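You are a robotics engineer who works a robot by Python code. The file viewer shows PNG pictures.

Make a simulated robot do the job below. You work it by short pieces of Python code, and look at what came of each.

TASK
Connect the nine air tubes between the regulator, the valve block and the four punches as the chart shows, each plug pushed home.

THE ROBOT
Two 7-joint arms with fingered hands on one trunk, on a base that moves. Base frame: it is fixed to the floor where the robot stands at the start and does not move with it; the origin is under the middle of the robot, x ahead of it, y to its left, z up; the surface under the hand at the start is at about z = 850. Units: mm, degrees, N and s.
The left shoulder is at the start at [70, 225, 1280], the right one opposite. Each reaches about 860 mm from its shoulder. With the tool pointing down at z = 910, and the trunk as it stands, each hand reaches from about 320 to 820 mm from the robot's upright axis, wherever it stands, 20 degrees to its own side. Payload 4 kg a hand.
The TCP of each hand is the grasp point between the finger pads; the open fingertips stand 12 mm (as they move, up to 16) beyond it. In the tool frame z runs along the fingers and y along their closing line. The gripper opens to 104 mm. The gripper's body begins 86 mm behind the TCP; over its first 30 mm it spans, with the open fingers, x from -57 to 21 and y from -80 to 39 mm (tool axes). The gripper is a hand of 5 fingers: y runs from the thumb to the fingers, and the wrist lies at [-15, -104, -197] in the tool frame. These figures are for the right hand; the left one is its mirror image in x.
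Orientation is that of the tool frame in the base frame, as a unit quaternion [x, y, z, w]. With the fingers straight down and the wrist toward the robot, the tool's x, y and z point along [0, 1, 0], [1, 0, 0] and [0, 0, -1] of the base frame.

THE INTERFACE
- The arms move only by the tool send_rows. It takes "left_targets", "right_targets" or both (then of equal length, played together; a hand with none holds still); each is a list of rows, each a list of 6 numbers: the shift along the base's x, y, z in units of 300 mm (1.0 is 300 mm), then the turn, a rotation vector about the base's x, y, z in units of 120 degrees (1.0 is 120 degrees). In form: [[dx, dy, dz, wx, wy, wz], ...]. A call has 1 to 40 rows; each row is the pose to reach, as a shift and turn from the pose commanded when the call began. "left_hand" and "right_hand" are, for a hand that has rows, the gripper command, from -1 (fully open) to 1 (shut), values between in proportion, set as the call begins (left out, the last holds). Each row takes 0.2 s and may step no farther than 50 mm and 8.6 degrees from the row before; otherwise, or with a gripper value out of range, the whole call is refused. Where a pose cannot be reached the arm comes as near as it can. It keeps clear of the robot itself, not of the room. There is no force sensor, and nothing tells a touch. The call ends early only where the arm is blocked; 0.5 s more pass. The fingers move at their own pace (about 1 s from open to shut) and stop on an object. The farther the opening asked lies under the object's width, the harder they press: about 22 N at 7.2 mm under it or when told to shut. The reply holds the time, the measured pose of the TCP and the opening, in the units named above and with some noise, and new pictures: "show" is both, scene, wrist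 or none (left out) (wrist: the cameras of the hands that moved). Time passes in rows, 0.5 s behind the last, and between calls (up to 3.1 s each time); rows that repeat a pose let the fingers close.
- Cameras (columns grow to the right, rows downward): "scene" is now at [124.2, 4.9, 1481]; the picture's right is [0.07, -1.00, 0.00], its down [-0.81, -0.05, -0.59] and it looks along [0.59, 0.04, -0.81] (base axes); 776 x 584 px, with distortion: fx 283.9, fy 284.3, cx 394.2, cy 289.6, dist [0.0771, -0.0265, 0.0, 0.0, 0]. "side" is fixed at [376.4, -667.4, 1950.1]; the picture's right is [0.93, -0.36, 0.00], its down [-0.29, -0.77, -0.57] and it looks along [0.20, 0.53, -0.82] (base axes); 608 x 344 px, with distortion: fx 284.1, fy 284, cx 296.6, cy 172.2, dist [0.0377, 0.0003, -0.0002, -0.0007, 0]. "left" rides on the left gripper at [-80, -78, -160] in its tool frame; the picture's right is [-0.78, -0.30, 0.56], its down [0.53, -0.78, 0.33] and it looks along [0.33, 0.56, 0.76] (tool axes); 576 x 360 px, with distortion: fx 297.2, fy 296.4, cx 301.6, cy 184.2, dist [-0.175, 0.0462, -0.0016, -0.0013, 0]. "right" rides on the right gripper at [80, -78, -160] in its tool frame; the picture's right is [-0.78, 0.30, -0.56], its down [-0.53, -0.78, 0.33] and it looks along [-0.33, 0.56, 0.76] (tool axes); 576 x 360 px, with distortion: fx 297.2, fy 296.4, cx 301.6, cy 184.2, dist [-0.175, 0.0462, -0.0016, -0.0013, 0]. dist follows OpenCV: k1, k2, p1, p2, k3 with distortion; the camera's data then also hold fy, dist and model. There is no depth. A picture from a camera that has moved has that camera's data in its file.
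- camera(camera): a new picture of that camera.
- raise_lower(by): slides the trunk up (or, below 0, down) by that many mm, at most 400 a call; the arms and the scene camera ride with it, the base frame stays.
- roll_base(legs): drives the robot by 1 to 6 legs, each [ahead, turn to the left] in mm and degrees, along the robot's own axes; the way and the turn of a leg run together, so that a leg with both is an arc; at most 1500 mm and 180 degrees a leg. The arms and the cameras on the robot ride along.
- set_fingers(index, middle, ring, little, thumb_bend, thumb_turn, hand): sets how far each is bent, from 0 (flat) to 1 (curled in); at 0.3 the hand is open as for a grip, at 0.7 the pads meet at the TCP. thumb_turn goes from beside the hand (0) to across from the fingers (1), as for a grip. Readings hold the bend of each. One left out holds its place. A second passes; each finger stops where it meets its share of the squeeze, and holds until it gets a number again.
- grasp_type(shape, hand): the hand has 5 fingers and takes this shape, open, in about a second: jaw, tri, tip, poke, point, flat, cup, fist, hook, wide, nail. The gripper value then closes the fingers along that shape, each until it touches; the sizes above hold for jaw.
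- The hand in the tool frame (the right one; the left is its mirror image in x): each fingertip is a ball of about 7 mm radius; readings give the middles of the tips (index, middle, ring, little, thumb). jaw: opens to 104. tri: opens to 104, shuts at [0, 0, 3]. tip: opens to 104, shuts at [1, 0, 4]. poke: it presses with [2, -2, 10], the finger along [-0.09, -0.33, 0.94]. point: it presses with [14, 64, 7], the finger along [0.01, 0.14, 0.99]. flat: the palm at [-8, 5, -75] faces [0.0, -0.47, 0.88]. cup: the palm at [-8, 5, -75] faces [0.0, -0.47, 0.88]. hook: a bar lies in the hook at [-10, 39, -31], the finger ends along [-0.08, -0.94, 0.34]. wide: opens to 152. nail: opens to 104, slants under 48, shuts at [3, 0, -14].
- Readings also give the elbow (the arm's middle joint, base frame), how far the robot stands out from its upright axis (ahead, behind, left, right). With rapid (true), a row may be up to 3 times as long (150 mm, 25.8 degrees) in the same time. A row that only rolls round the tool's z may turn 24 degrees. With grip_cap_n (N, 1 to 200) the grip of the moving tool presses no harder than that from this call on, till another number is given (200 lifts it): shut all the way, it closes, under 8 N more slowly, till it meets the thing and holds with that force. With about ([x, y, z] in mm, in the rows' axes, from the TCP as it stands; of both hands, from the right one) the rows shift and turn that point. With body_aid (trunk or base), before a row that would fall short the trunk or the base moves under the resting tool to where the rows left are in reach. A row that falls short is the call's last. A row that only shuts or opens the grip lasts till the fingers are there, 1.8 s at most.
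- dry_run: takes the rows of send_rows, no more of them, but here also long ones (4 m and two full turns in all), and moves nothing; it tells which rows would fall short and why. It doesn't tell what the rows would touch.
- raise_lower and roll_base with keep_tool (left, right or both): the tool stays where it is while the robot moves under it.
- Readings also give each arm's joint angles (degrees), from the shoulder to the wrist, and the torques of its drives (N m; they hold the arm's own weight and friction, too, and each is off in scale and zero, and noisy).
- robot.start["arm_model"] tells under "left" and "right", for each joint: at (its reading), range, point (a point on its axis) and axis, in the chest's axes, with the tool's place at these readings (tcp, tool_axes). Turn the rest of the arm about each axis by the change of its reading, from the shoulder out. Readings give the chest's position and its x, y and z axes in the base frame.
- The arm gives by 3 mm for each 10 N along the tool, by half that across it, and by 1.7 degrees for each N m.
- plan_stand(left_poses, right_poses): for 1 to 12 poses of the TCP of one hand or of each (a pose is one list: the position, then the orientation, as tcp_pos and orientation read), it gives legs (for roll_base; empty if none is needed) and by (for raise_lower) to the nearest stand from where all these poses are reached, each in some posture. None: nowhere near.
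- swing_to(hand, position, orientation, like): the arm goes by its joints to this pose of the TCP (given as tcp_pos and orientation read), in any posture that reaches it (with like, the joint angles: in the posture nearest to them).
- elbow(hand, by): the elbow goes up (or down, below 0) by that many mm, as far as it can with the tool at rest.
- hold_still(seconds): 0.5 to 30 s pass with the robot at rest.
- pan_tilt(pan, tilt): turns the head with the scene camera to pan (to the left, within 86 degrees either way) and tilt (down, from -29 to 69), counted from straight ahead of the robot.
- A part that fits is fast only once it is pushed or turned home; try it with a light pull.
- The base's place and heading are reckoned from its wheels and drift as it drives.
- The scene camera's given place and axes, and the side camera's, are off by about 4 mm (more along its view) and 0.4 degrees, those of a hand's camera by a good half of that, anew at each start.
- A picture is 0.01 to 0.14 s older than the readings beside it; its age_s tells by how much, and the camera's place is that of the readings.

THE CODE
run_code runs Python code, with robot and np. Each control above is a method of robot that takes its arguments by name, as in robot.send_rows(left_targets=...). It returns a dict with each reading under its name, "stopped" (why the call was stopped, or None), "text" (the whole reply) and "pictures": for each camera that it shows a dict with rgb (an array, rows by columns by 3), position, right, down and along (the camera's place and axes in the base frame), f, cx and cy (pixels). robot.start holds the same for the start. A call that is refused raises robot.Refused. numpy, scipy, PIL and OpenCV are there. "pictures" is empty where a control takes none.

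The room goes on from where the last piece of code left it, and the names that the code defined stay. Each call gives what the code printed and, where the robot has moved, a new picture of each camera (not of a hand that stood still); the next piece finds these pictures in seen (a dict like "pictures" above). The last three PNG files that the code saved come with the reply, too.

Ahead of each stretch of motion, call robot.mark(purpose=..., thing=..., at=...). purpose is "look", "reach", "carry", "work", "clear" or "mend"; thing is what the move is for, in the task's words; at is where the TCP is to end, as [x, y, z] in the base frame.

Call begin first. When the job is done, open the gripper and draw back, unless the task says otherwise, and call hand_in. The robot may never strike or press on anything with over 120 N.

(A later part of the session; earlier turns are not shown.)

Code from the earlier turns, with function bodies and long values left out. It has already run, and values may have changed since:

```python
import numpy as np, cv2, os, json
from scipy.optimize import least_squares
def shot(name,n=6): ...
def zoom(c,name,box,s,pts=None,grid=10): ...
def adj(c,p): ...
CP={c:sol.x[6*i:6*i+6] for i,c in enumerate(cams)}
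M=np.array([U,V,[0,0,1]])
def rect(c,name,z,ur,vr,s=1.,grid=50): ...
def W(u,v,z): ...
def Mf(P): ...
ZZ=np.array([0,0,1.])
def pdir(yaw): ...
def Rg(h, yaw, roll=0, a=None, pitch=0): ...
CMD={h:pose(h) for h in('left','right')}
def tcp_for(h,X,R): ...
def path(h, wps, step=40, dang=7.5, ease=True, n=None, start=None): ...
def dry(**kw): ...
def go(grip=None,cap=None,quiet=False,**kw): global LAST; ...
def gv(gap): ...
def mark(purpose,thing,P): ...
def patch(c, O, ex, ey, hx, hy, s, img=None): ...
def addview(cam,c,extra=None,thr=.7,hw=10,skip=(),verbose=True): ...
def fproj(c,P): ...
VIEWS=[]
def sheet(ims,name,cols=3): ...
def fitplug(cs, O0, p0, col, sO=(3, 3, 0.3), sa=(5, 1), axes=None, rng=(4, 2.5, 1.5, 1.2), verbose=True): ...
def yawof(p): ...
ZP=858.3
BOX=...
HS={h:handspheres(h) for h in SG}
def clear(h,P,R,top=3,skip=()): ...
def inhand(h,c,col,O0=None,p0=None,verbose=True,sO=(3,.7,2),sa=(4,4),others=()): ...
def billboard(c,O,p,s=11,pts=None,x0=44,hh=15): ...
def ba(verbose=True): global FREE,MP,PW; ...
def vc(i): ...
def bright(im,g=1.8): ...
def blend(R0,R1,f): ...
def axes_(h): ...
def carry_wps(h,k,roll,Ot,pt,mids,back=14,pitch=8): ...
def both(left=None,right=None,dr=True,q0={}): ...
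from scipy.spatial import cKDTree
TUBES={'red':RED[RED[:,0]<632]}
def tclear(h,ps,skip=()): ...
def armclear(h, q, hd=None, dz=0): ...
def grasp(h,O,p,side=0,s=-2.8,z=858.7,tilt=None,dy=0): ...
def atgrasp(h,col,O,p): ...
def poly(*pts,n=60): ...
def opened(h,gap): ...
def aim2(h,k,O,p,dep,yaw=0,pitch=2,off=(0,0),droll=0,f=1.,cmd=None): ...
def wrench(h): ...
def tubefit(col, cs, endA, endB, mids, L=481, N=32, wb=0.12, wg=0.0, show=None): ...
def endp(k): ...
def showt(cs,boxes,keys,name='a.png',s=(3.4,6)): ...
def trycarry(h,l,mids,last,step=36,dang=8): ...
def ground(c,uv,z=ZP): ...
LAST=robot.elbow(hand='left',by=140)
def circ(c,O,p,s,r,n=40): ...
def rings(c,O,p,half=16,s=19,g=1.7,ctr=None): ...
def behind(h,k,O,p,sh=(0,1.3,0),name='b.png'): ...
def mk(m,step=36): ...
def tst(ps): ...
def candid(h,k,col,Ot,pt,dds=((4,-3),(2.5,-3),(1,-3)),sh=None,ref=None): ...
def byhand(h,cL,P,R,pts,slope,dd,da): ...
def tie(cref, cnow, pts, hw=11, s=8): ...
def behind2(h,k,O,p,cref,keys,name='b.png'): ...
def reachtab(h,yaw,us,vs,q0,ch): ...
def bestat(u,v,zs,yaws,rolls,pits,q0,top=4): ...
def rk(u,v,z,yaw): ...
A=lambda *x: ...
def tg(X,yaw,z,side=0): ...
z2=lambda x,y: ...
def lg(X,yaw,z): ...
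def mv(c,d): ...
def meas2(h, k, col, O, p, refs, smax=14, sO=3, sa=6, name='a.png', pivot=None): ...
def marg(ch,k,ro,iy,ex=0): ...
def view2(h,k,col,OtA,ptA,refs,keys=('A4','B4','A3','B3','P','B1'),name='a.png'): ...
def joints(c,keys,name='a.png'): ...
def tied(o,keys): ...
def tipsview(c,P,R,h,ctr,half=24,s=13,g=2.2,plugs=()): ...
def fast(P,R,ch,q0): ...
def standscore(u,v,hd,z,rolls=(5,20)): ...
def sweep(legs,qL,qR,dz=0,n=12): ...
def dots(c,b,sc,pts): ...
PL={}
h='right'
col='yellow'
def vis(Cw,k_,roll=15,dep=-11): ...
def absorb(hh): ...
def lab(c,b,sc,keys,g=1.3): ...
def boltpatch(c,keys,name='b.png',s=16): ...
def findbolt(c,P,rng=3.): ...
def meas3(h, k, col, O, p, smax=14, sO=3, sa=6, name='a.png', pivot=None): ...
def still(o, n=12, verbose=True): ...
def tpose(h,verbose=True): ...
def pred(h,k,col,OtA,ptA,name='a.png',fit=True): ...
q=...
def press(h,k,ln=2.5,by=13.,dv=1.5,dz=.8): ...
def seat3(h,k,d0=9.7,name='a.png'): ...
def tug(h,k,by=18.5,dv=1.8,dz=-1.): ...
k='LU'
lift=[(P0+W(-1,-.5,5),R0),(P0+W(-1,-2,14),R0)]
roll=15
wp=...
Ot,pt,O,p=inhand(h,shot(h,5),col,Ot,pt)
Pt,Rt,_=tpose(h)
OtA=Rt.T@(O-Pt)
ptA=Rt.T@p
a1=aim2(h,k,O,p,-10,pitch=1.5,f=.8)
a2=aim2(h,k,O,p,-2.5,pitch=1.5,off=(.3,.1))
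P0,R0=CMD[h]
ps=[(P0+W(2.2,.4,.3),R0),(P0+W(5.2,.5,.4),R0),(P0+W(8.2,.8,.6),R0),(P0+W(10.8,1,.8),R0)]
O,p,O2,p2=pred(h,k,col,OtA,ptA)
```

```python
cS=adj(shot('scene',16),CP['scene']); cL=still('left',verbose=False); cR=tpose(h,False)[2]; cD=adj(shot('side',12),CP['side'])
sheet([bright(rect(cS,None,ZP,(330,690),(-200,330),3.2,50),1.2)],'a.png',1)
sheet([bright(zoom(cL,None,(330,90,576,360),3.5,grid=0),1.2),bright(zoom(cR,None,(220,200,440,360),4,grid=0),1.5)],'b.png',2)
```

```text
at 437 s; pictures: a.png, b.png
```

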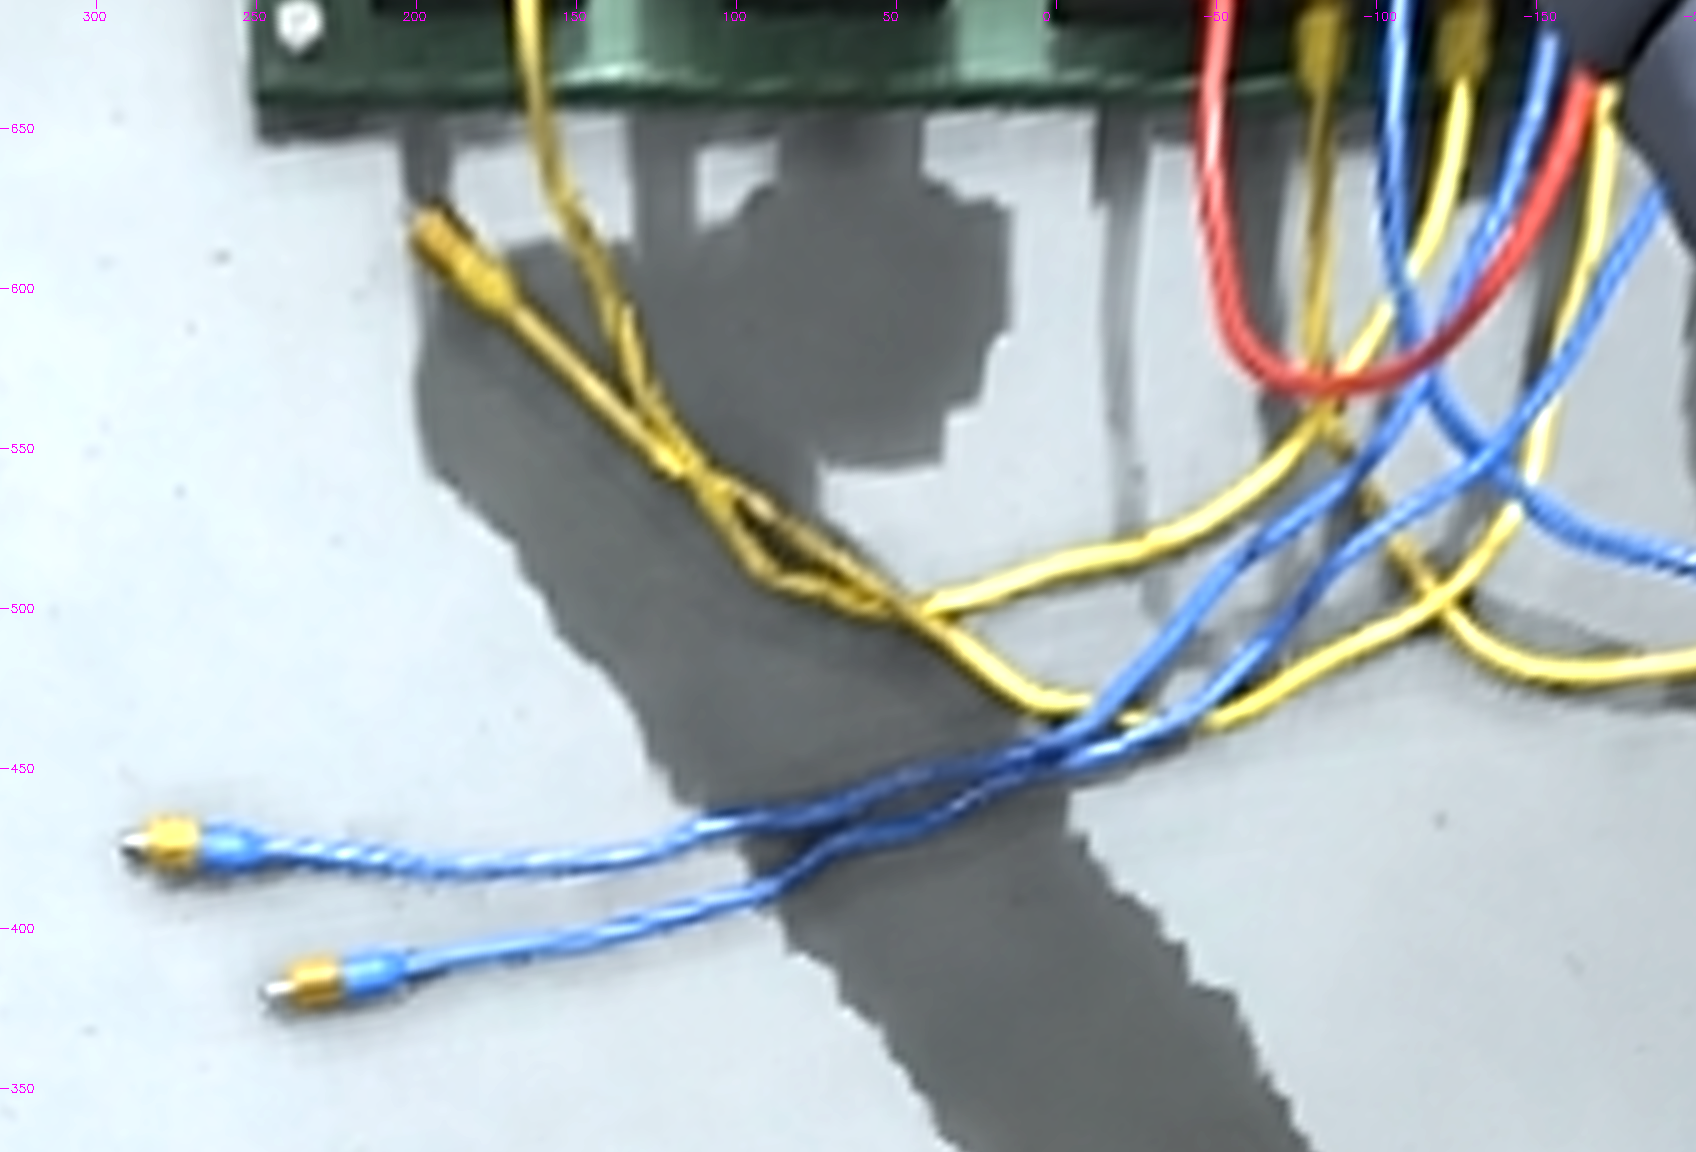

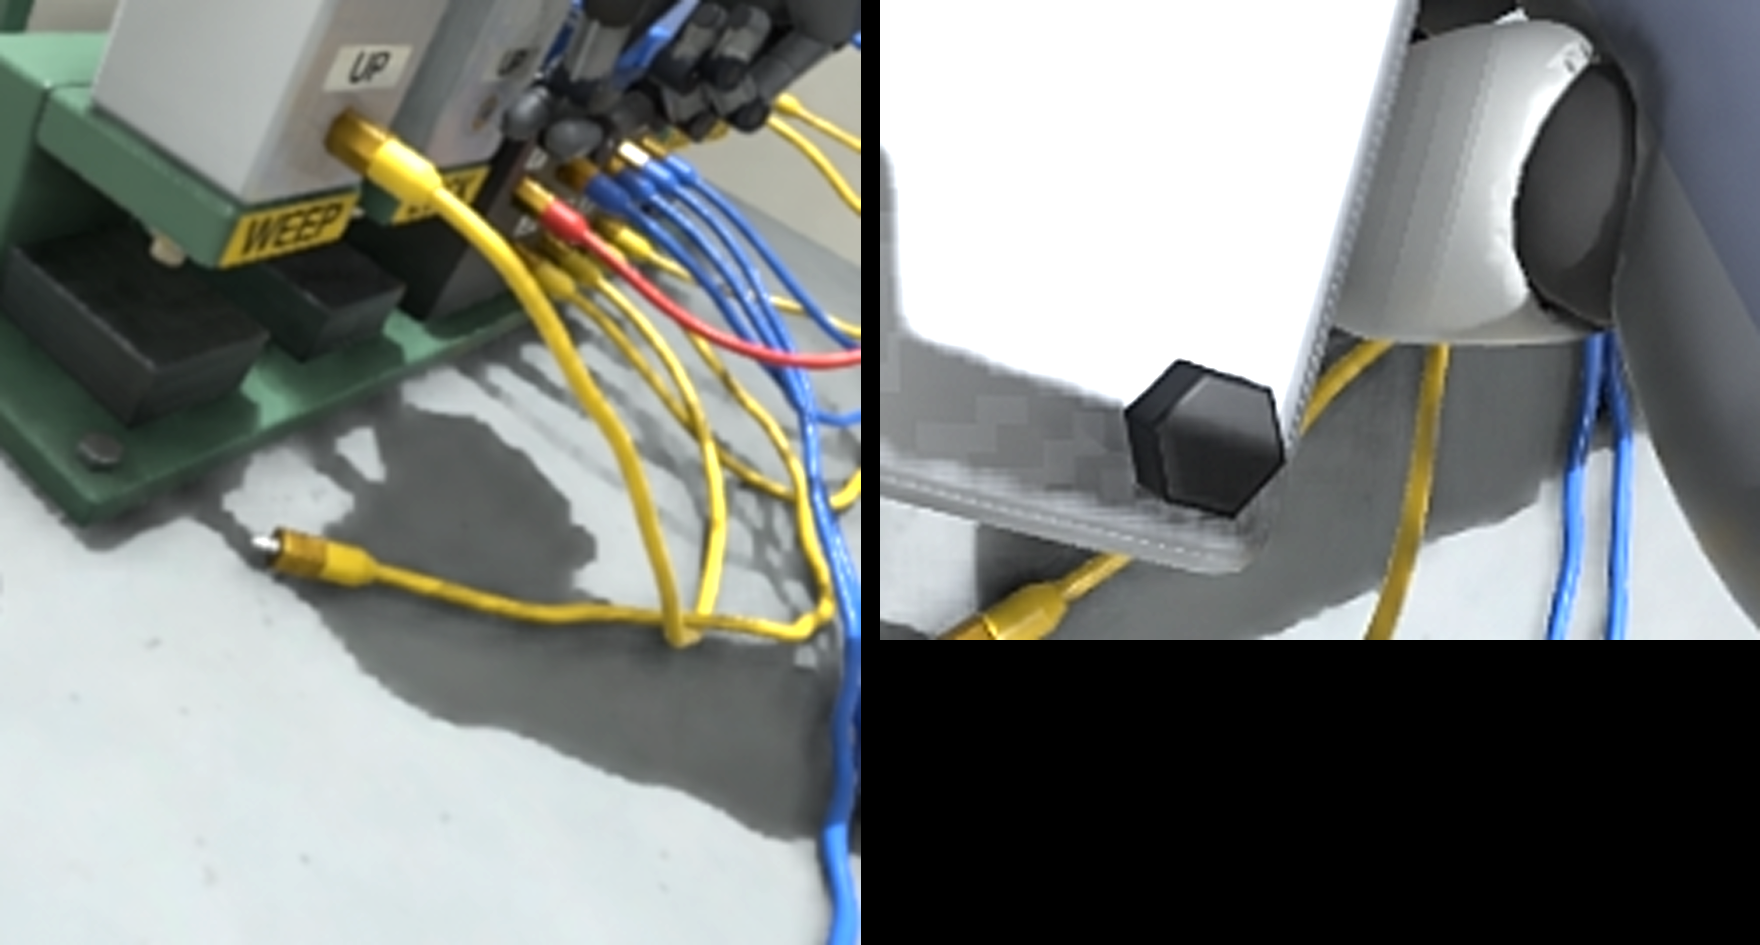

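```python
O,p=fitplug([cS,cL],W(611,187,ZP),pdir(45),'yellow',sO=(3,3,.3),rng=(5,3,1.5,1.2)); PL['y2']=(O,p); print(Mf(O),yawof(p))
TUBES['y1']=tubefit('yellow',[cS,cL],endp('B2'),endp('WU'),[(585,-95,885),(530,-55,868),(503,5,858),(490,55,865),(497,105,893),(530,145,935),(585,172,972)])
TUBES['y2']=tubefit('yellow',[cS,cL],endp('B3'),(Mf(O),Mf(p)),[(580,-148,880),(520,-135,868),(480,-90,862),(462,-40,858),(472,10,860),(505,60,870),(540,110,858)])
for key,k_,u,v,yaw in(('bc','A2',426,268,90),('bd','A3',384,223,98)):
    O_,p_=fitplug([cS],W(u,v,ZP),pdir(yaw),'blue',sO=(3,3,.3),rng=(5,3,1.5,1.2),verbose=False); PL[key]=(O_,p_); print(key,Mf(O_),yawof(p_))
TUBES['bc']=tubefit('blue',[cS,cL],endp('A2'),(Mf(PL['bc'][0]),Mf(PL['bc'][1])),[(572,-88,936),(520,-55,905),(460,-5,868),(437,75,858),(420,180,855)])
TUBES['bd']=tubefit('blue',[cS,cL],endp('A3'),(Mf(PL['bd'][0]),Mf(PL['bd'][1])),[(572,-136,931),(515,-90,900),(460,-25,868),(428,60,860),(400,140,855)])
for key in('y1','y2','bc','bd'): print(key,np.round(TUBES[key][::7]).astype(int).tolist())
showt([cS,cL],[(370,280,630,420),(380,100,576,360)],['y1','y2','bc','bd'],s=(3.4,3))
sheet([billboard(c,O,p,s=8,x0=36) for c in(cS,cL)],'b.png',2); print(np.round(HS[h]).astype(int).tolist()); print({k_:np.round(b).astype(int).tolist() for k_,b in BOX.items()})
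```

```text
plug [608.45 186.14 858.22] yaw 42.5 pitch -0.2 x [-2.41  1.19 -0.08 -2.49 -0.18  0.33 -0.29] sd [0.24 0.27 0.24 1.35 0.91] n [35, 29] cost 30.5
[608.45 186.14 858.22] 42.51006335091678
bc [425.53 267.93 858.3 ] 84.83928757481371
bd [384.11 223.7  858.3 ] 99.58131566676192
y1 [[638, -108, 899], [590, -96, 889], [549, -72, 874], [521, -34, 861], [506, 14, 856], [502, 62, 868], [510, 103, 896], [524, 135, 932], [552, 162, 964], [595, 178, 980]]
y2 [[638, -152, 899], [590, -146, 889], [543, -138, 877], [502, -116, 865], [477, -74, 856], [468, -26, 858], [478, 22, 863], [503, 64, 866], [532, 104, 864], [564, 141, 860]]
bc [[638, -108, 951], [590, -99, 947], [546, -85, 927], [511, -60, 903], [480, -27, 883], [453, 11, 867], [441, 59, 859], [430, 107, 855], [420, 155, 856], [418, 205, 860]]
bd [[638, -152, 951], [591, -145, 936], [550, -129, 916], [516, -99, 896], [487, -63, 878], [458, -25, 866], [442, 22, 863], [423, 68, 863], [404, 113, 863], [393, 161, 860]]
[[89, -83, -163, 16], [86, -88, -161, 16], [78, -79, -170, 16], [75, -84, -168, 16], [65, -84, -167, 9], [52, -84, -168, 9], [38, -85, -170, 9], [25, -85, -171, 9], [-15, -104, -197, 37], [-15, -80, -165, 37], [-15, -62, -141, 36], [-5, -35, -118, 26], [-30, -35, -118, 26], [0, -5, -98, 21], [-36, -5, -98, 21], [-18, -5, -98, 21], [11, 25, -78, 11], [-9, 28, -78, 11], [-28, 25, -80, 11], [-46, 18, -86, 11], [9, 33, -35, 9], [-10, 35, -35, 9], [8, 24, -12, 8], [-10, 25, -12, 8], [7, 13, 4, 7], [-10, 13, 4, 7], [-27, 27, -35, 9], [-26, -2, -38, 8], [-42, 18, -48, 8], [-38, -4, -48, 8], [0, -15, 3, 9], [2, -28, -17, 10], [6, -38, -52, 13], [8, -30, -78, 17]]
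{'block': [675, 770, -224, 3, 863, 989], 'reg': [675, 750, -132, -26, 1052, 1103], 'gauge': [655, 675, -126, -90, 1057, 1094], 'knob': [700, 730, -93, -63, 1103, 1141], 'sol': [692, 760, -211, -49, 989, 1010], 'plate': [658, 860, -469, 253, 850, 863], 'W': [675, 747, 147, 217, 945, 1096], 'Wdie': [686, 760, 149, 215, 863, 945], 'L': [675, 747, 37, 107, 945, 1096], 'Ldie': [686, 760, 39, 105, 863, 945], 'R': [675, 747, -323, -253, 945, 1096], 'Rdie': [686, 760, -321, -255, 863, 945], 'C': [675, 747, -433, -363, 945, 1096], 'Cdie': [686, 760, -431, -365, 863, 945]}
at 437 s; pictures: a.png, b.png
```

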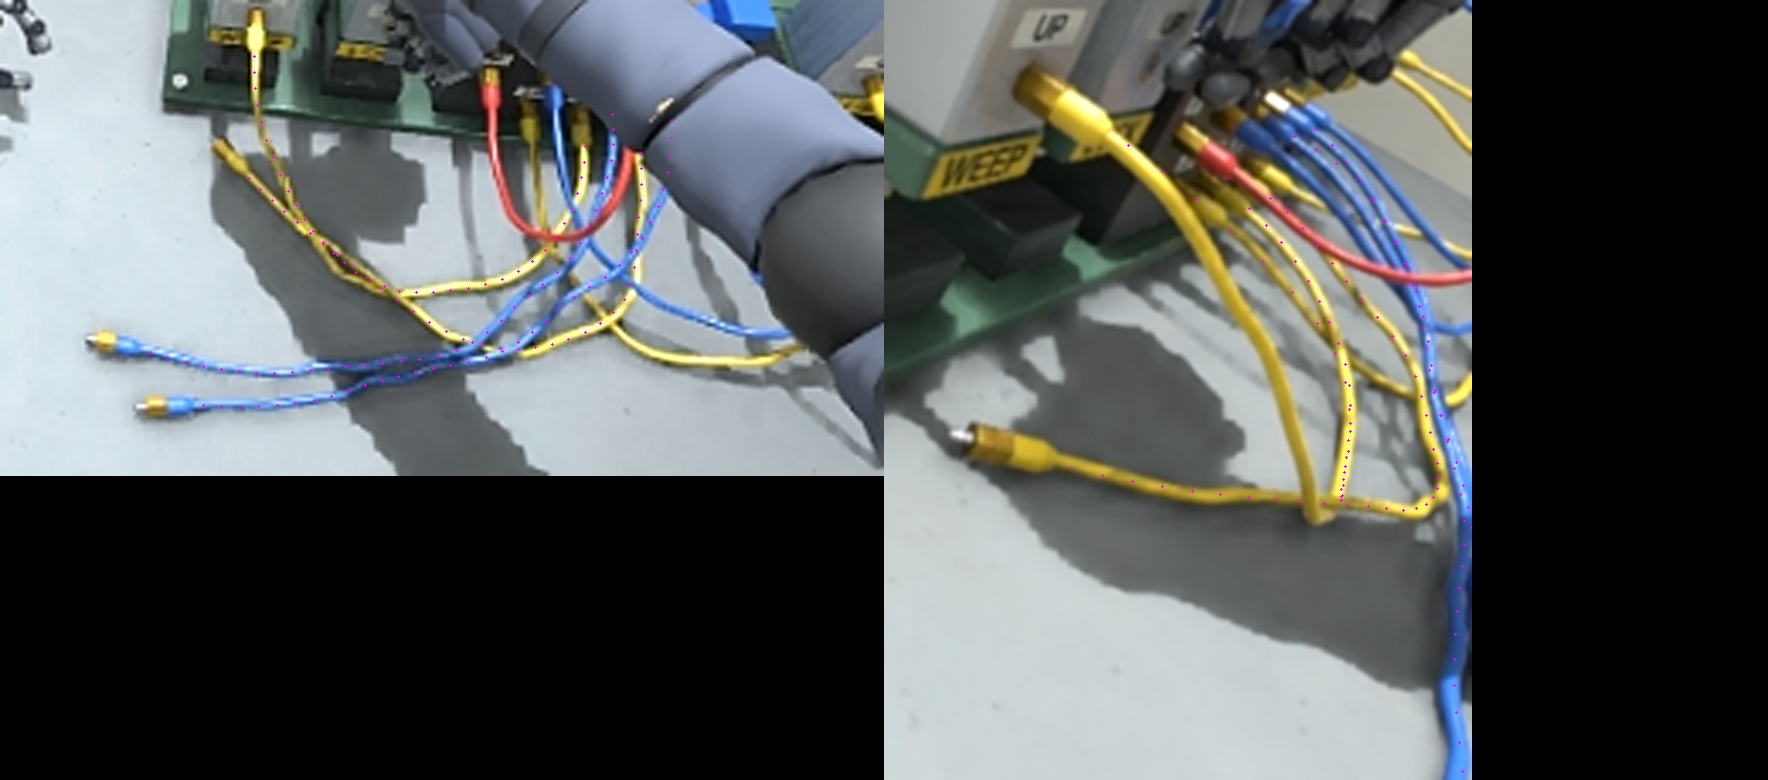

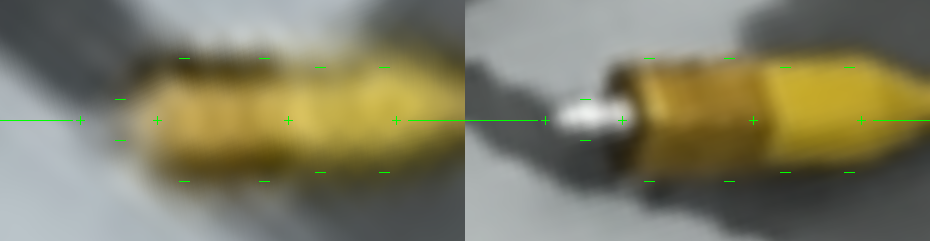

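```python
SH=opened(h,20) if False else HS[h]
T1=cKDTree(TUBES['y1']); TO=cKDTree(np.vstack([TUBES[k_] for k_ in('red','bb','y3','bc','bd')]))
def sc(P,R,S=None):
    S=SH if S is None else S; C=(P+S[:,:3]@R.T)@M.T; d1=T1.query(C); j=(d1[0]-S[:,3]).argmin()
    return (d1[0]-S[:,3]).min()-3,(TO.query(C)[0]-S[:,3]).min()-3,clear(h,P,R,top=1)[0][0],(C[:,2]-S[:,3]).min()-851.5,d1[1][j]
for yaw in(0,20,40,60,80):
    print('yaw',yaw)
    for u in(610,590,570,550):
        print(u,[ '%3d/%3d/%3d'%sc(*grasp(h,W(u,v,ZP),pdir(yaw),side=-4,s=-4.6,z=861.2))[:3] for v in(150,130,110,90,70,50)])
```

```text
yaw 0
610 ['-14/122/  6', '-23/102/-12', '-15/ 83/-15', '-10/ 64/-15', '  3/ 45/-15', ' 19/ 26/-12']
590 ['-17/111/ 14', '-23/102/  3', '-12/ 83/  3', ' -7/ 63/  3', '  2/ 45/  3', ' 16/ 27/  4']
570 ['-18/ 94/ 30', '-13/ 89/ 23', '-11/ 84/ 23', '  0/ 65/ 20', '  5/ 46/ 21', ' 17/ 28/ 24']
550 ['-14/ 77/ 48', '-11/ 73/ 38', ' -6/ 68/ 29', ' -3/ 64/ 27', '  7/ 49/ 28', ' 19/ 29/ 37']
yaw 20
610 ['-20/115/ 32', '-16/ 95/ 24', ' -8/ 75/ 18', '  0/ 56/ 18', ' 13/ 36/ 18', ' 29/ 17/ 18']
590 ['-15/114/ 50', '-17/ 97/ 42', ' -3/ 77/ 34', '  4/ 58/ 26', ' 14/ 38/ 25', ' 28/ 18/ 28']
570 ['-18/ 96/ 69', ' -8/ 91/ 56', ' -2/ 78/ 44', ' 10/ 58/ 37', ' 20/ 38/ 37', ' 28/ 18/ 39']
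550 ['-14/ 79/ 81', ' -7/ 75/ 68', '-15/ 70/ 58', ' -2/ 61/ 52', '  1/ 42/ 52', ' 13/ 22/ 54']
yaw 40
610 ['-22/100/ 28', ' -6/ 80/ 28', '  4/ 61/ 28', ' 15/ 41/ 28', ' 28/ 22/ 28', ' 31/  5/ 28']
590 ['-13/102/ 47', ' -8/ 82/ 47', '  6/ 62/ 47', ' 20/ 43/ 47', ' 31/ 23/ 47', ' 34/  3/ 47']
570 ['-12/ 99/ 67', ' -5/ 83/ 67', ' -3/ 63/ 67', '  6/ 43/ 67', ' 13/ 23/ 67', ' 24/  3/ 62']
550 ['-14/ 82/ 84', ' -7/ 78/ 86', '-12/ 67/ 86', '-11/ 48/ 86', '  0/ 29/ 86', '  8/ 10/ 78']
yaw 60
610 ['-10/ 90/ 24', '  6/ 70/ 24', ' 20/ 50/ 24', ' 34/ 31/ 24', ' 37/ 12/ 24', ' 41/ -3/ 24']
590 [' -9/ 90/ 43', '  2/ 70/ 43', ' 13/ 51/ 43', ' 20/ 32/ 43', ' 29/ 13/ 43', ' 39/ -1/ 39']
570 [' -6/ 92/ 63', '-12/ 72/ 63', ' -1/ 52/ 63', '  2/ 33/ 63', ' 13/ 13/ 63', ' 24/ -5/ 56']
550 ['-11/ 88/ 78', ' -9/ 73/ 81', ' -6/ 53/ 81', ' -6/ 33/ 81', '  1/ 13/ 81', '  6/ -4/ 74']
yaw 80
610 ['  4/ 87/ 22', ' 21/ 67/ 22', ' 34/ 48/ 22', ' 41/ 28/ 22', ' 50/ 10/ 22', ' 57/ -5/ 13']
590 ['  0/ 87/ 41', '  7/ 67/ 41', ' 15/ 47/ 41', ' 23/ 28/ 41', ' 34/  9/ 39', ' 44/ -5/ 29']
570 ['-11/ 87/ 58', ' -8/ 67/ 60', ' -3/ 48/ 60', '  8/ 29/ 60', ' 20/ 11/ 56', ' 24/ -3/ 47']
550 [' -8/ 84/ 73', ' -7/ 69/ 78', ' -6/ 49/ 78', '  0/ 30/ 78', '  1/ 10/ 73', '  7/ -7/ 66']
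at 437 s; pictures: none, as the robot has not moved
```

```python
O,p=PL['y2']
for roll in(0,8):
  for yaw in(45,55,65,75):
    out=[]
    for pi in(0,10,20,30,40):
        R=Rg(h,yaw,roll,pitch=pi); X=O-8*p+ZZ*1.5; P=X-R@(np.array([-4,0,3.5])@axes_(h)); r=sc(P,R); out.append('%3d@%2d/%3d/%3d/%4.1f'%(r[0],r[4],r[1],r[2],r[3]))
    print(roll,yaw,out)
```

```text
0 45 ['-11@58/130/ 25/-0.2', '-14@55/120/ 28/-1.1', '-15@56/112/ 30/-1.9', '-16@53/ 95/ 32/-2.5', '-15@50/ 74/ 33/-3.1']
0 55 ['-16@57/127/ 24/-0.2', '-17@58/115/ 26/-1.1', '-20@55/105/ 28/-1.9', '-17@53/ 98/ 30/-2.5', '-16@46/ 75/ 32/-3.1']
0 65 ['-17@57/125/ 23/-0.2', '-19@57/112/ 25/-1.1', '-14@55/101/ 27/-1.9', ' -8@52/ 93/ 28/-2.5', ' -4@49/ 78/ 30/-3.1']
0 75 ['-18@59/126/ 24/-0.2', '-16@57/111/ 25/-1.1', ' -5@55/100/ 26/-1.9', '  4@52/ 87/ 27/-2.5', '  9@47/ 66/ 26/-3.1']
8 45 ['-17@61/122/ 16/-2.0', '-20@59/112/ 25/-2.8', '-18@56/104/ 27/-3.5', '-16@53/100/ 29/-4.1', '-16@47/ 81/ 31/-4.5']
8 55 ['-20@61/120/ 15/-2.0', '-18@59/109/ 23/-2.8', '-10@56/100/ 25/-3.5', ' -5@53/ 93/ 27/-4.1', ' -4@46/ 84/ 28/-4.5']
8 65 ['-21@61/120/ 13/-2.0', '-13@59/108/ 22/-2.8', ' -1@56/ 98/ 23/-3.5', '  6@53/ 88/ 25/-4.1', ' 10@48/ 72/ 25/-4.5']
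8 75 ['-21@61/122/ 12/-2.0', ' -7@59/109/ 21/-2.8', '  6@57/ 96/ 23/-3.5', ' 18@51/ 78/ 21/-4.1', ' 21@47/ 51/ 19/-4.5']
at 437 s; pictures: none, as the robot has not moved
```

```python
def rod(X0,endA,endB,poses,S,N=40):
    X0=poly(*X0[::2],X0[-1],n=N+1); ds=np.linalg.norm(np.diff(X0,axis=0),axis=1).mean(); A,B=X0[0],X0[-1]
    ext=lambda X:np.r_[[A+ds*endA],X,[B+ds*endB]]; K0=np.diff(ext(X0),2,axis=0); x=X0[1:-1].ravel(); out=[]
    for P,R in poses:
        C=(P+S[:,:3]@R.T)@M.T; xp=x.copy()
        def f(x):
            X=np.r_[[A],x.reshape(-1,3),[B]]; Y=np.r_[X,(X[1:]+X[:-1])/2]; pen=np.minimum(np.linalg.norm(Y[:,None]-C[None],axis=2)-S[:,3]-3,0).min(1)
            return np.r_[3*(np.linalg.norm(np.diff(X,axis=0),axis=1)-ds),(np.diff(ext(X),2,axis=0)-K0).ravel(),2*np.minimum(X[:,2]-854.5,0),2*pen,.015*(x-X0[1:-1].ravel()),.03*(x-xp)]
        x=least_squares(f,x,max_nfev=12).x; out.append(np.r_[[A],x.reshape(-1,3),[B]])
    X=out[-1]; return X,np.linalg.norm(X-X0,axis=1),np.degrees(np.linalg.norm(np.diff(ext(X),2,axis=0),axis=1)/ds)
S22=opened(h,22); res={}
for yaw in(45,55,62):
    R=Rg(h,yaw,-1); P=tcp_for(h,O-5.2*p,R); P[2]=882; poses=[(P+W(0,-d,0),R) for d in np.arange(80,-1,-6.)]+[(P+W(0,0,-z)-R[:,1]*z/2.2,R) for z in(7,14,21)]
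    X,d,cv_=rod(TUBES['y1'],np.array([1.,0,0]),np.array([1.,0,0]),poses,S22); res[yaw]=X
    print(yaw,'max shift',d.max().round(),'bend/seg near plug',cv_[-8:].round(),np.round(X[-14::2]).astype(int).tolist(),clear(h,*poses[-1],top=2),clear(h,*poses[-4],top=2))
```

```text
45 max shift 56.0 bend/seg near plug [24. 19. 10.  6.  5.  8. 13. 19.] [[529, 166, 923], [536, 186, 934], [549, 205, 945], [568, 217, 955], [588, 212, 967], [606, 199, 977], [626, 186, 984]] [(32.6, 'plate', 22), (33.2, 'plugWU', 16)] [(13.7, 'plugWU', 16), (35.6, 'plate', 24)]
55 max shift 52.0 bend/seg near plug [17. 14.  9.  5.  3.  7. 12. 18.] [[526, 167, 918], [533, 187, 930], [545, 204, 944], [564, 213, 956], [586, 209, 968], [605, 197, 977], [626, 185, 984]] [(31.9, 'plate', 22), (32.5, 'plugWU', 16)] [(11.2, 'plugWU', 16), (35.0, 'plate', 24)]
62 max shift 46.0 bend/seg near plug [16. 13.  9.  5.  3.  6. 10. 17.] [[523, 161, 918], [530, 181, 931], [542, 198, 945], [562, 207, 957], [584, 205, 967], [604, 195, 977], [626, 185, 984]] [(31.6, 'plate', 22), (32.2, 'plugWU', 16)] [(9.9, 'plugWU', 16), (34.9, 'plate', 24)]
at 437 s; pictures: none, as the robot has not moved
```

```python
O,p=PL['y2']; O=O-.8*p
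Gh=grasp(h,O,p,side=0,s=-5.6,z=884,dy=6); P0,R0=CMD[h]
keep=HS[h]; HS[h]=S22
ps=path(h,[(P0+W(-28,2,0),R0),(W(598,88,955),blend(R0,Gh[1],.65)),(W(590,112,900),Gh[1]),(W(597,150,886),Gh[1]),Gh],step=30,dang=7.5)
qs=both(right=ps); print([clear(h,*q,top=1)[0] for q in ps]); print([round(sc(*q,S22)[0]) for q in ps]); print(tclear(h,ps)); HS[h]=keep
print([armclear(h,q) for q in qs['right'][-3:]])
```

```text
right 13 margin 16 end q [ 49  14 -93  67  17 -76 124] clear (11.5, 'plugWU', 16)
arms apart 111 at 12
['every row is in reach']
[(16.8, 'L', 33), (36.1, 'L', 33), (46.1, 'L', 33), (46.6, 'L', 20), (46.1, 'L', 20), (44.8, 'W', 0), (46.3, 'L', 20), (47.7, 'L', 20), (48.1, 'L', 20), (47.6, 'L', 20), (36.8, 'plugWU', 16), (17.2, 'plugWU', 16), (11.5, 'plugWU', 16)]
[77, 73, 68, 63, 57, 50, 43, 30, 14, 6, -11, -15, -20]
{'red': (60, 0), 'y3': (130, 7), 'bb': (101, 0), 'y4': (240, 0), 'ba': (222, 0), 'y2': (15, 10), 'y1': (-17, 12), 'bc': (132, 8), 'bd': (146, 9)}
[((44, 'plate'), (-8, 'y1'), 874), ((39, 'plate'), (-12, 'y1'), 872), ((37, 'plate'), (-17, 'y1'), 872)]
at 437 s; pictures: scene, side
```

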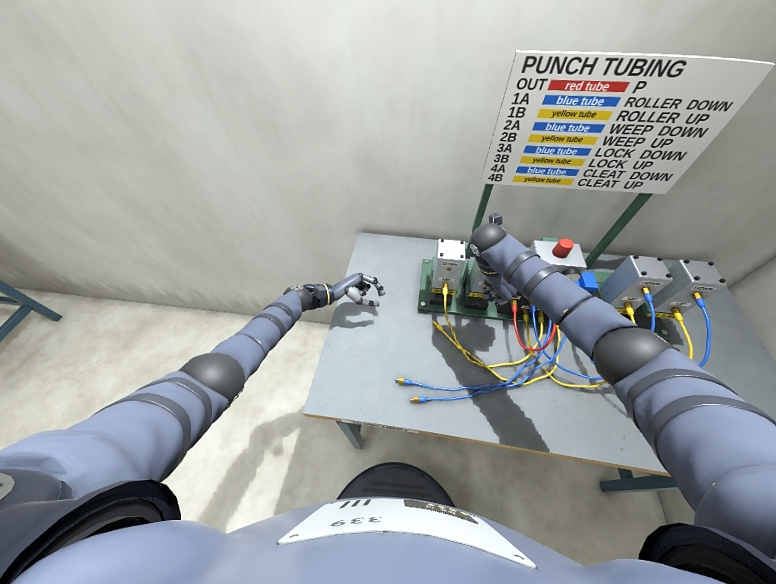

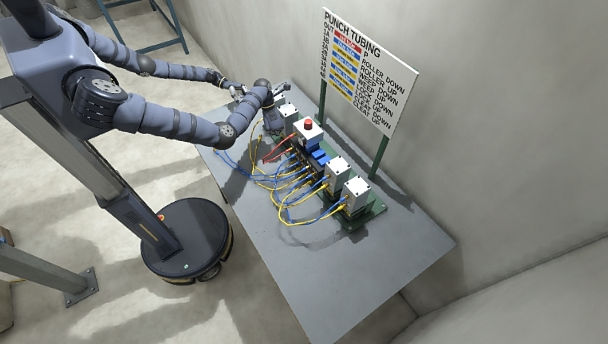

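```python
ps=ps[:-3]+path(h,[(W(597,150,886),Gh[1]),Gh],step=16,start=ps[-4])
mark('mend','yellow tube: LOCK UP',grasp(h,O,p,side=-9,s=-5.6,z=861.2,dy=6)[0]); go(right=ps,grip=gv(22))
O,p=atgrasp(h,col,O,p)
cL=still('left'); sheet([bright(zoom(cL,None,(330,60,576,330),3.5,grid=0),1.2)],'b.png')
```

```text
right: uvz [603.75 181.19 884.9 ] err [ 0.54 -0.13  0.9 ] rot [ 0.45 -0.06 -0.15] gap 13.7 q [42, 14, -82, 67, 9, -77, 117] chest z 1436.2
plug [606.71 186.61 858.22] yaw 48.6 in hand [ 6.08 -3.2  27.13] [-0.15  0.44] tips z [np.float64(887.1), np.float64(890.1), np.float64(889.6)]
still [[-0.26, -0.41, 0.99], [-1.68, 0.58, 0.9], [-0.34, -0.2, 1.0]]
at 442 s; pictures: scene, right, side, a.png, b.png
```

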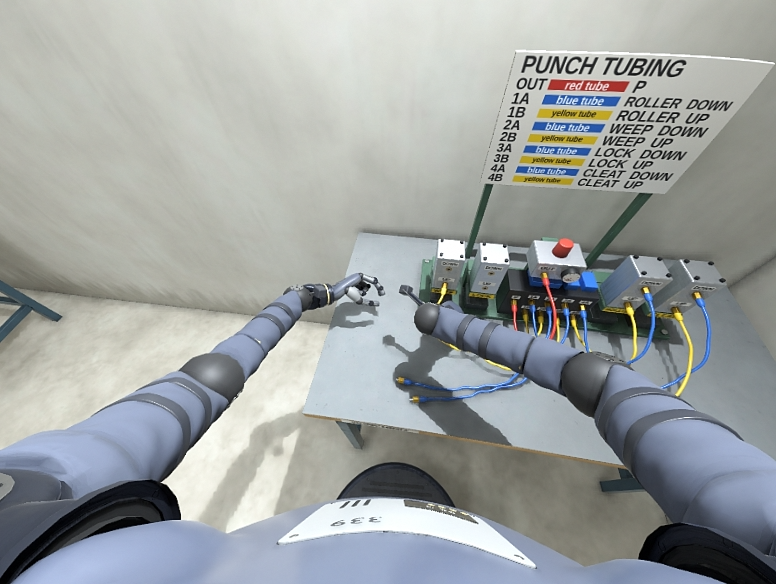

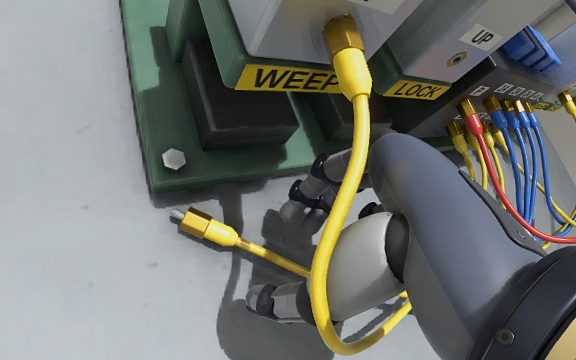

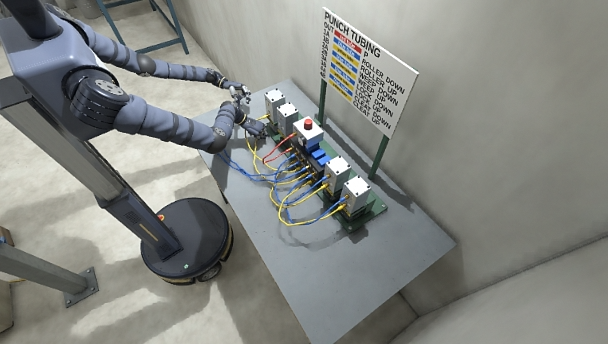

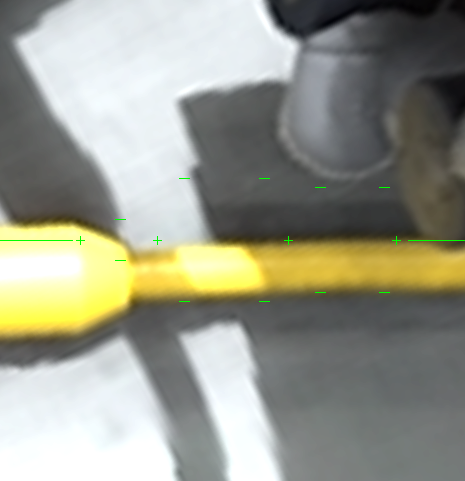

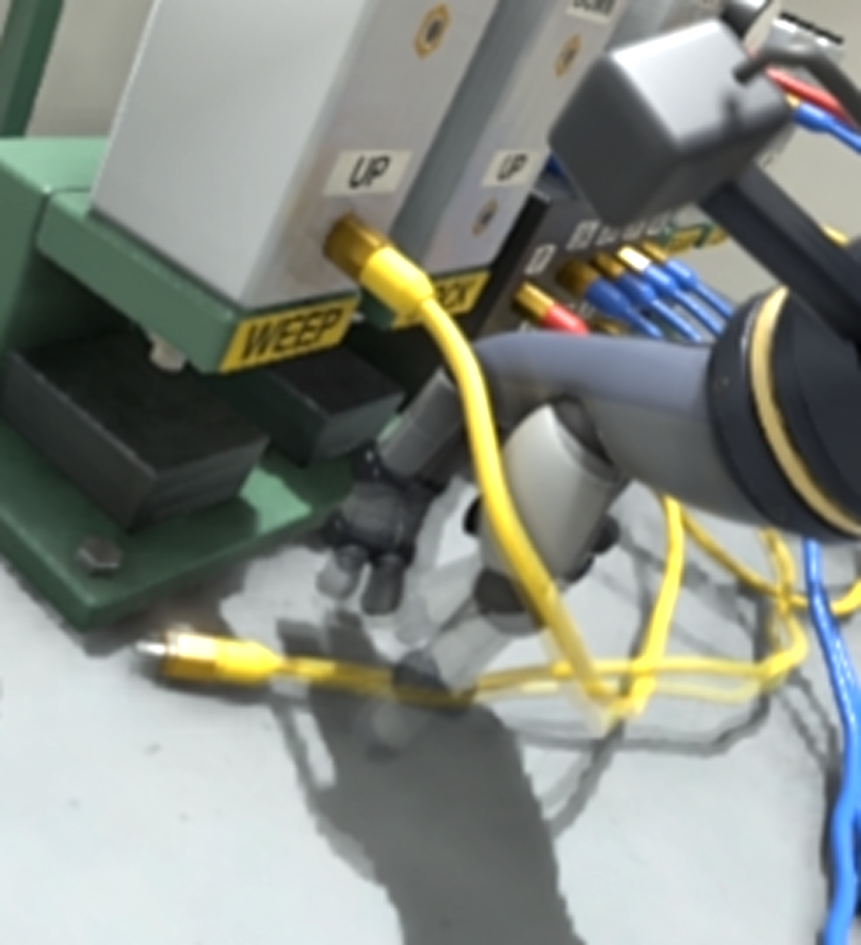

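```python
print(LAST[h+'_bend'],LAST[h+'_fingertips'])
cRr=shot(h,8); cR=adj(cRr,CP[h]); cL=still('left'); cS=adj(shot('scene',10),CP['scene'])
sheet([bright(zoom(cL,None,(330,60,576,330),3.2,grid=0),1.2),bright(zoom(cR,None,(140,0,440,360),2.6,grid=0),1.2)],'b.png',2)
q=fproj(cR,np.array([W(632,222,ZP)])); print(q, Mf(ground(cR,(210,229),ZP)) if True else '')
```

```text
[0.73, 0.75, 0.95, 0.96, 0.81, 1.0] [[6.9, 2.0, -1.0], [-10.1, -2.7, -5.9], [-24.8, -7.3, -56.1], [-36.0, -8.0, -61.9], [0.2, 5.2, -4.2]]
still [[-0.36, -0.31, 0.99], [-1.78, 0.6, 0.9], [-0.3, -0.19, 1.0]]
Traceback (most recent call last):
  File "code395", line 4, in <module>
    q=fproj(cR,np.array([W(632,222,ZP)])); print(q, Mf(ground(cR,(210,229),ZP)) if True else '')
                                                    ~~^^^^^^^^^^^^^^^^^^^^^^^^^
  File "code7", line 3, in Mf
    def Mf(P): return M@np.array(P,float)
                      ~^~~~~~~~~~~~~~~~~~
ValueError: matmul: Input operand 1 has a mismatch in its core dimension 0, with gufunc signature (n?,k),(k,m?)->(n?,m?) (size 1 is different from 3)
at 443 s; pictures: b.png
```

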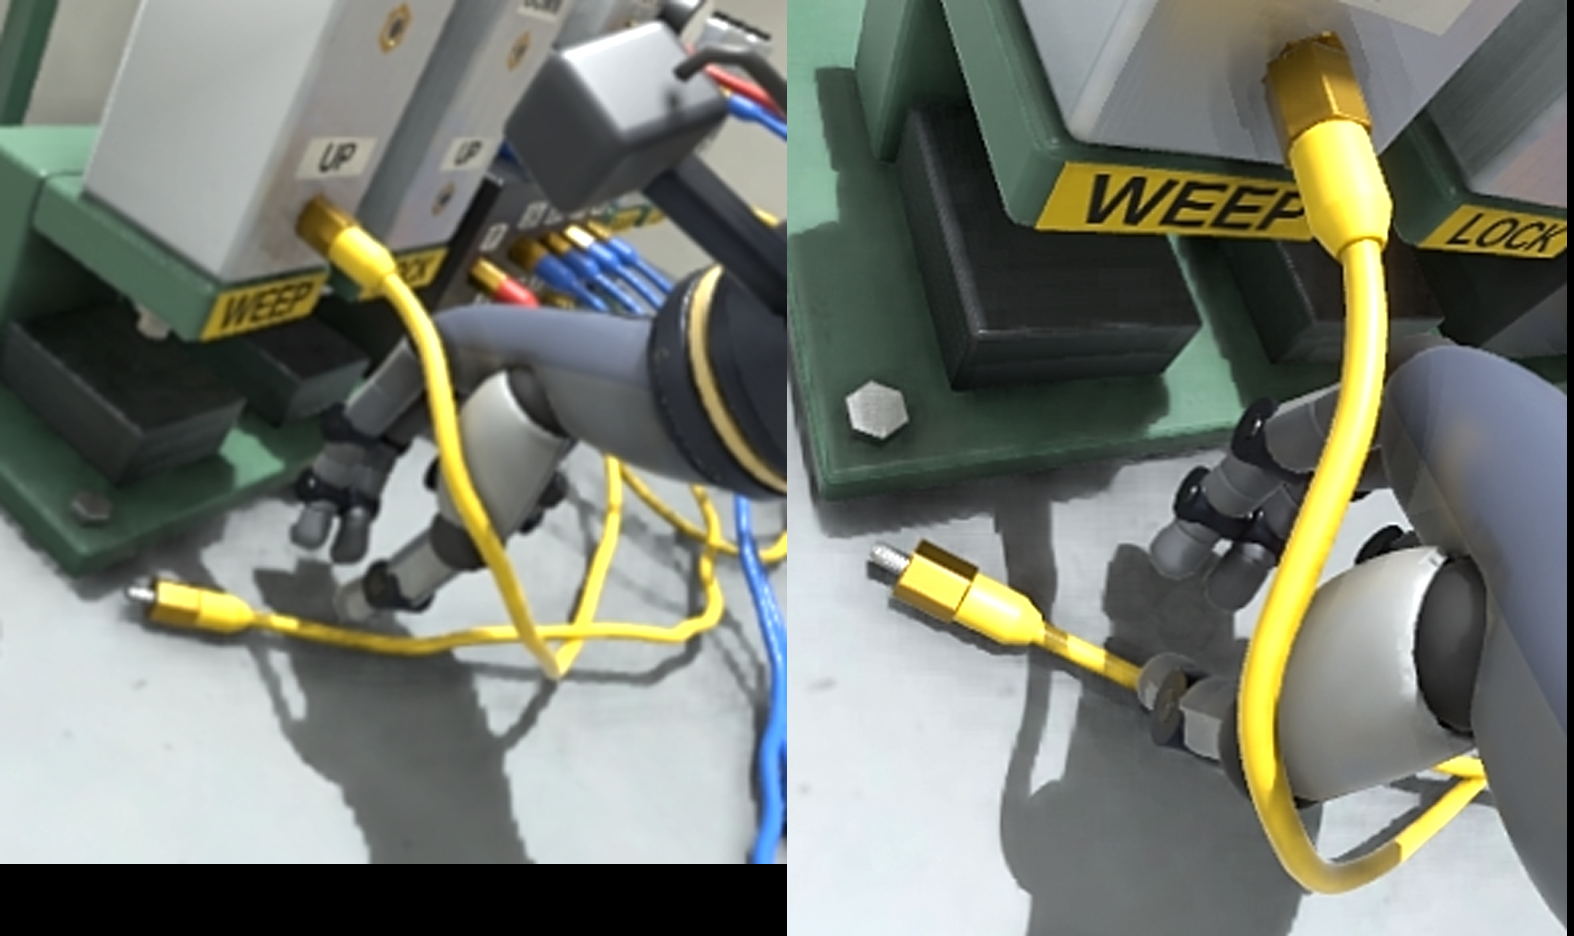

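```python
i=addview('right',cRr,hw=8,verbose=True); ba(False); cR=vc(i); VIEWS.pop(i)
print(Mf(ground(cR,(210,229),ZP)[0]))
O,p=fitplug([cR,cL],ground(cR,(209,229),ZP)[0],pdir(48),'yellow',sO=(3,3,.3),rng=(5,3,1.5,1.2)); PL['y2']=(O,p)
sheet([billboard(c,O,p,s=8,x0=36) for c in(cR,cL)],'b.png',2)
TUBES['y1']=tubefit('yellow',[cL,cR,cS],endp('B2'),endp('WU'),[(590,-96,889),(545,-55,872),(520,10,860),(512,80,868),(522,150,905),(555,205,945),(605,197,977)])
TUBES['y2']=tubefit('yellow',[cL,cR,cS],endp('B3'),(Mf(O),Mf(p)),[(590,-146,889),(530,-120,870),(485,-50,858),(490,30,868),(525,95,878),(575,155,858)])
for key in('y1','y2'): print(key,np.round(TUBES[key][::5]).astype(int).tolist())
showt([cR,cL],[(140,0,576,360),(380,100,576,360)],['y1','y2'],s=(2,3))
def tubeat(s,cs,z0=856):
    # height and side of the bare tube at s, from the yellow stripe's middle in two pictures
    n=np.cross(ZZ,p); X=O+s*p; A=[];b=[]
    for c in cs:
        vd=X-c['position']; vd/=np.linalg.norm(vd); e=np.cross(vd,p); e/=np.linalg.norm(e); im=patch(c,X,p,e,1.5,9,6).astype(float).mean(1); w=np.clip(im[:,1]-im[:,2]-25,0,60)
        if w.sum()<200: return None
        t=(w@np.arange(len(w)))/w.sum()/6-9; A.append([e@n,e@ZZ]); b.append(t)
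    d=np.linalg.solve(A,b); return round(d[0],1),round(X[2]+d[1],1),round(np.linalg.cond(A),1)
print([(s,tubeat(s,[cR,cL])) for s in(-25,-30,-35,-40,-45)])
```

```text
right 1 {'LU': [-1.2, 1.0]}
[626.83 222.8  858.3 ]
plug [627.31 224.24 858.51] yaw 49.5 pitch 1.1 x [0.81 0.28 0.21 1.51 1.07 0.24 0.38] sd [0.12 0.12 0.19 0.59 0.76] n [35, 31] cost 52.5
y1 [[638, -108, 899], [606, -95, 895], [581, -71, 888], [562, -43, 880], [549, -11, 872], [539, 22, 866], [533, 57, 862], [529, 92, 866], [528, 125, 877], [530, 156, 894], [540, 184, 913], [561, 203, 933], [589, 205, 954], [614, 192, 975]]
y2 [[638, -152, 899], [605, -146, 894], [573, -132, 889], [544, -114, 885], [521, -89, 880], [505, -59, 873], [495, -26, 867], [496, 8, 864], [509, 40, 864], [525, 71, 865], [539, 102, 867], [554, 133, 869], [572, 163, 865], [594, 188, 860]]
[(-25, (np.float64(0.3), np.float64(859.6), np.float64(4.1))), (-30, (np.float64(0.4), np.float64(860.0), np.float64(4.1))), (-35, (np.float64(0.5), np.float64(860.3), np.float64(4.1))), (-40, (np.float64(0.3), np.float64(860.0), np.float64(4.1))), (-45, (np.float64(0.1), np.float64(859.1), np.float64(4.1)))]
at 443 s; pictures: b.png, a.png
```

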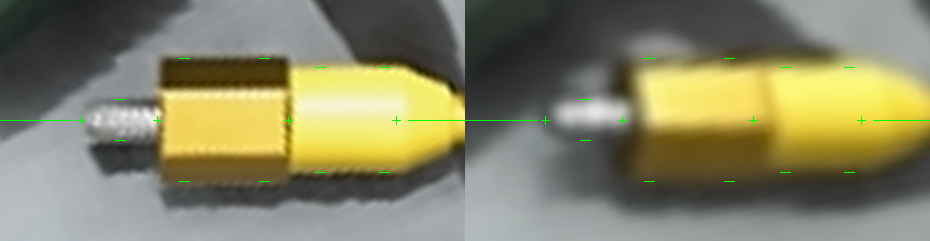

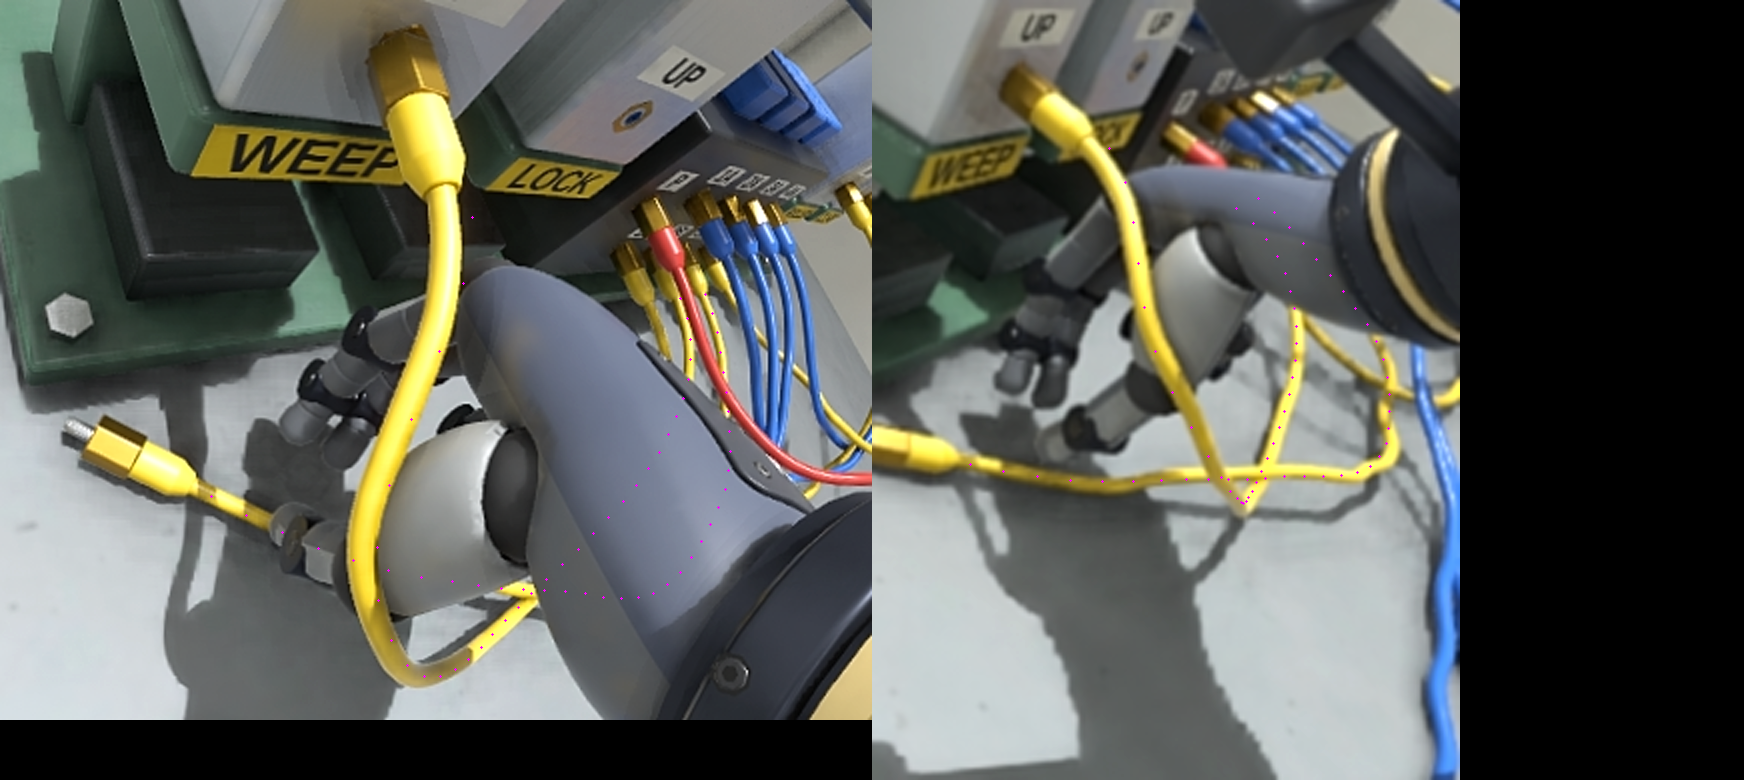

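```python
P0,R0=CMD[h]; Gt=grasp(h,O,p,side=0,s=-44,z=861.8,dy=-1); print(Mf(Gt[0]),Mf(P0))
Y1def=TUBES['y1'].copy()
down=[(Gt[0]+W(0,0,14)+Gt[1][:,1]*2.5,Gt[1]),(Gt[0]+W(0,0,5),Gt[1]),Gt]
drag=path(h,[(W(588,160,865),Rg(h,49,-1)),(W(576,110,865),Rg(h,45,-1)),(W(570,70,863.5),Rg(h,38,-1))],step=18,start=Gt)
keep=HS[h]; HS[h]=S22; qs=both(right=down+drag); print([clear(h,*q,top=1)[0] for q in down+drag[-2:]],tclear(h,drag,skip=('y1','y2'))); HS[h]=keep
print([armclear(h,q) for q in qs['right'][-2:]])
```

```text
[598.22 190.29 861.8 ] [603.22 181.28 884.  ]
right 12 margin 29 end q [ 37  27 -80  76   8 -79 125] clear (18.6, 'plugWU', 16)
arms apart 92 at 2
['every row is in reach']
[(18.6, 'plugWU', 16), (27.2, 'plugWU', 16), (29.1, 'plate', 22), (58.7, 'plate', 22), (59.5, 'plate', 22)] {'red': (28, 8), 'y3': (90, 8), 'bb': (94, 8), 'y4': (217, 8), 'ba': (209, 8), 'bc': (78, 8), 'bd': (97, 8)}
[((61, 'plate'), (10, 'y2'), 851), ((62, 'plate'), (11, 'y2'), 851)]
at 443 s; pictures: scene, right, side
```

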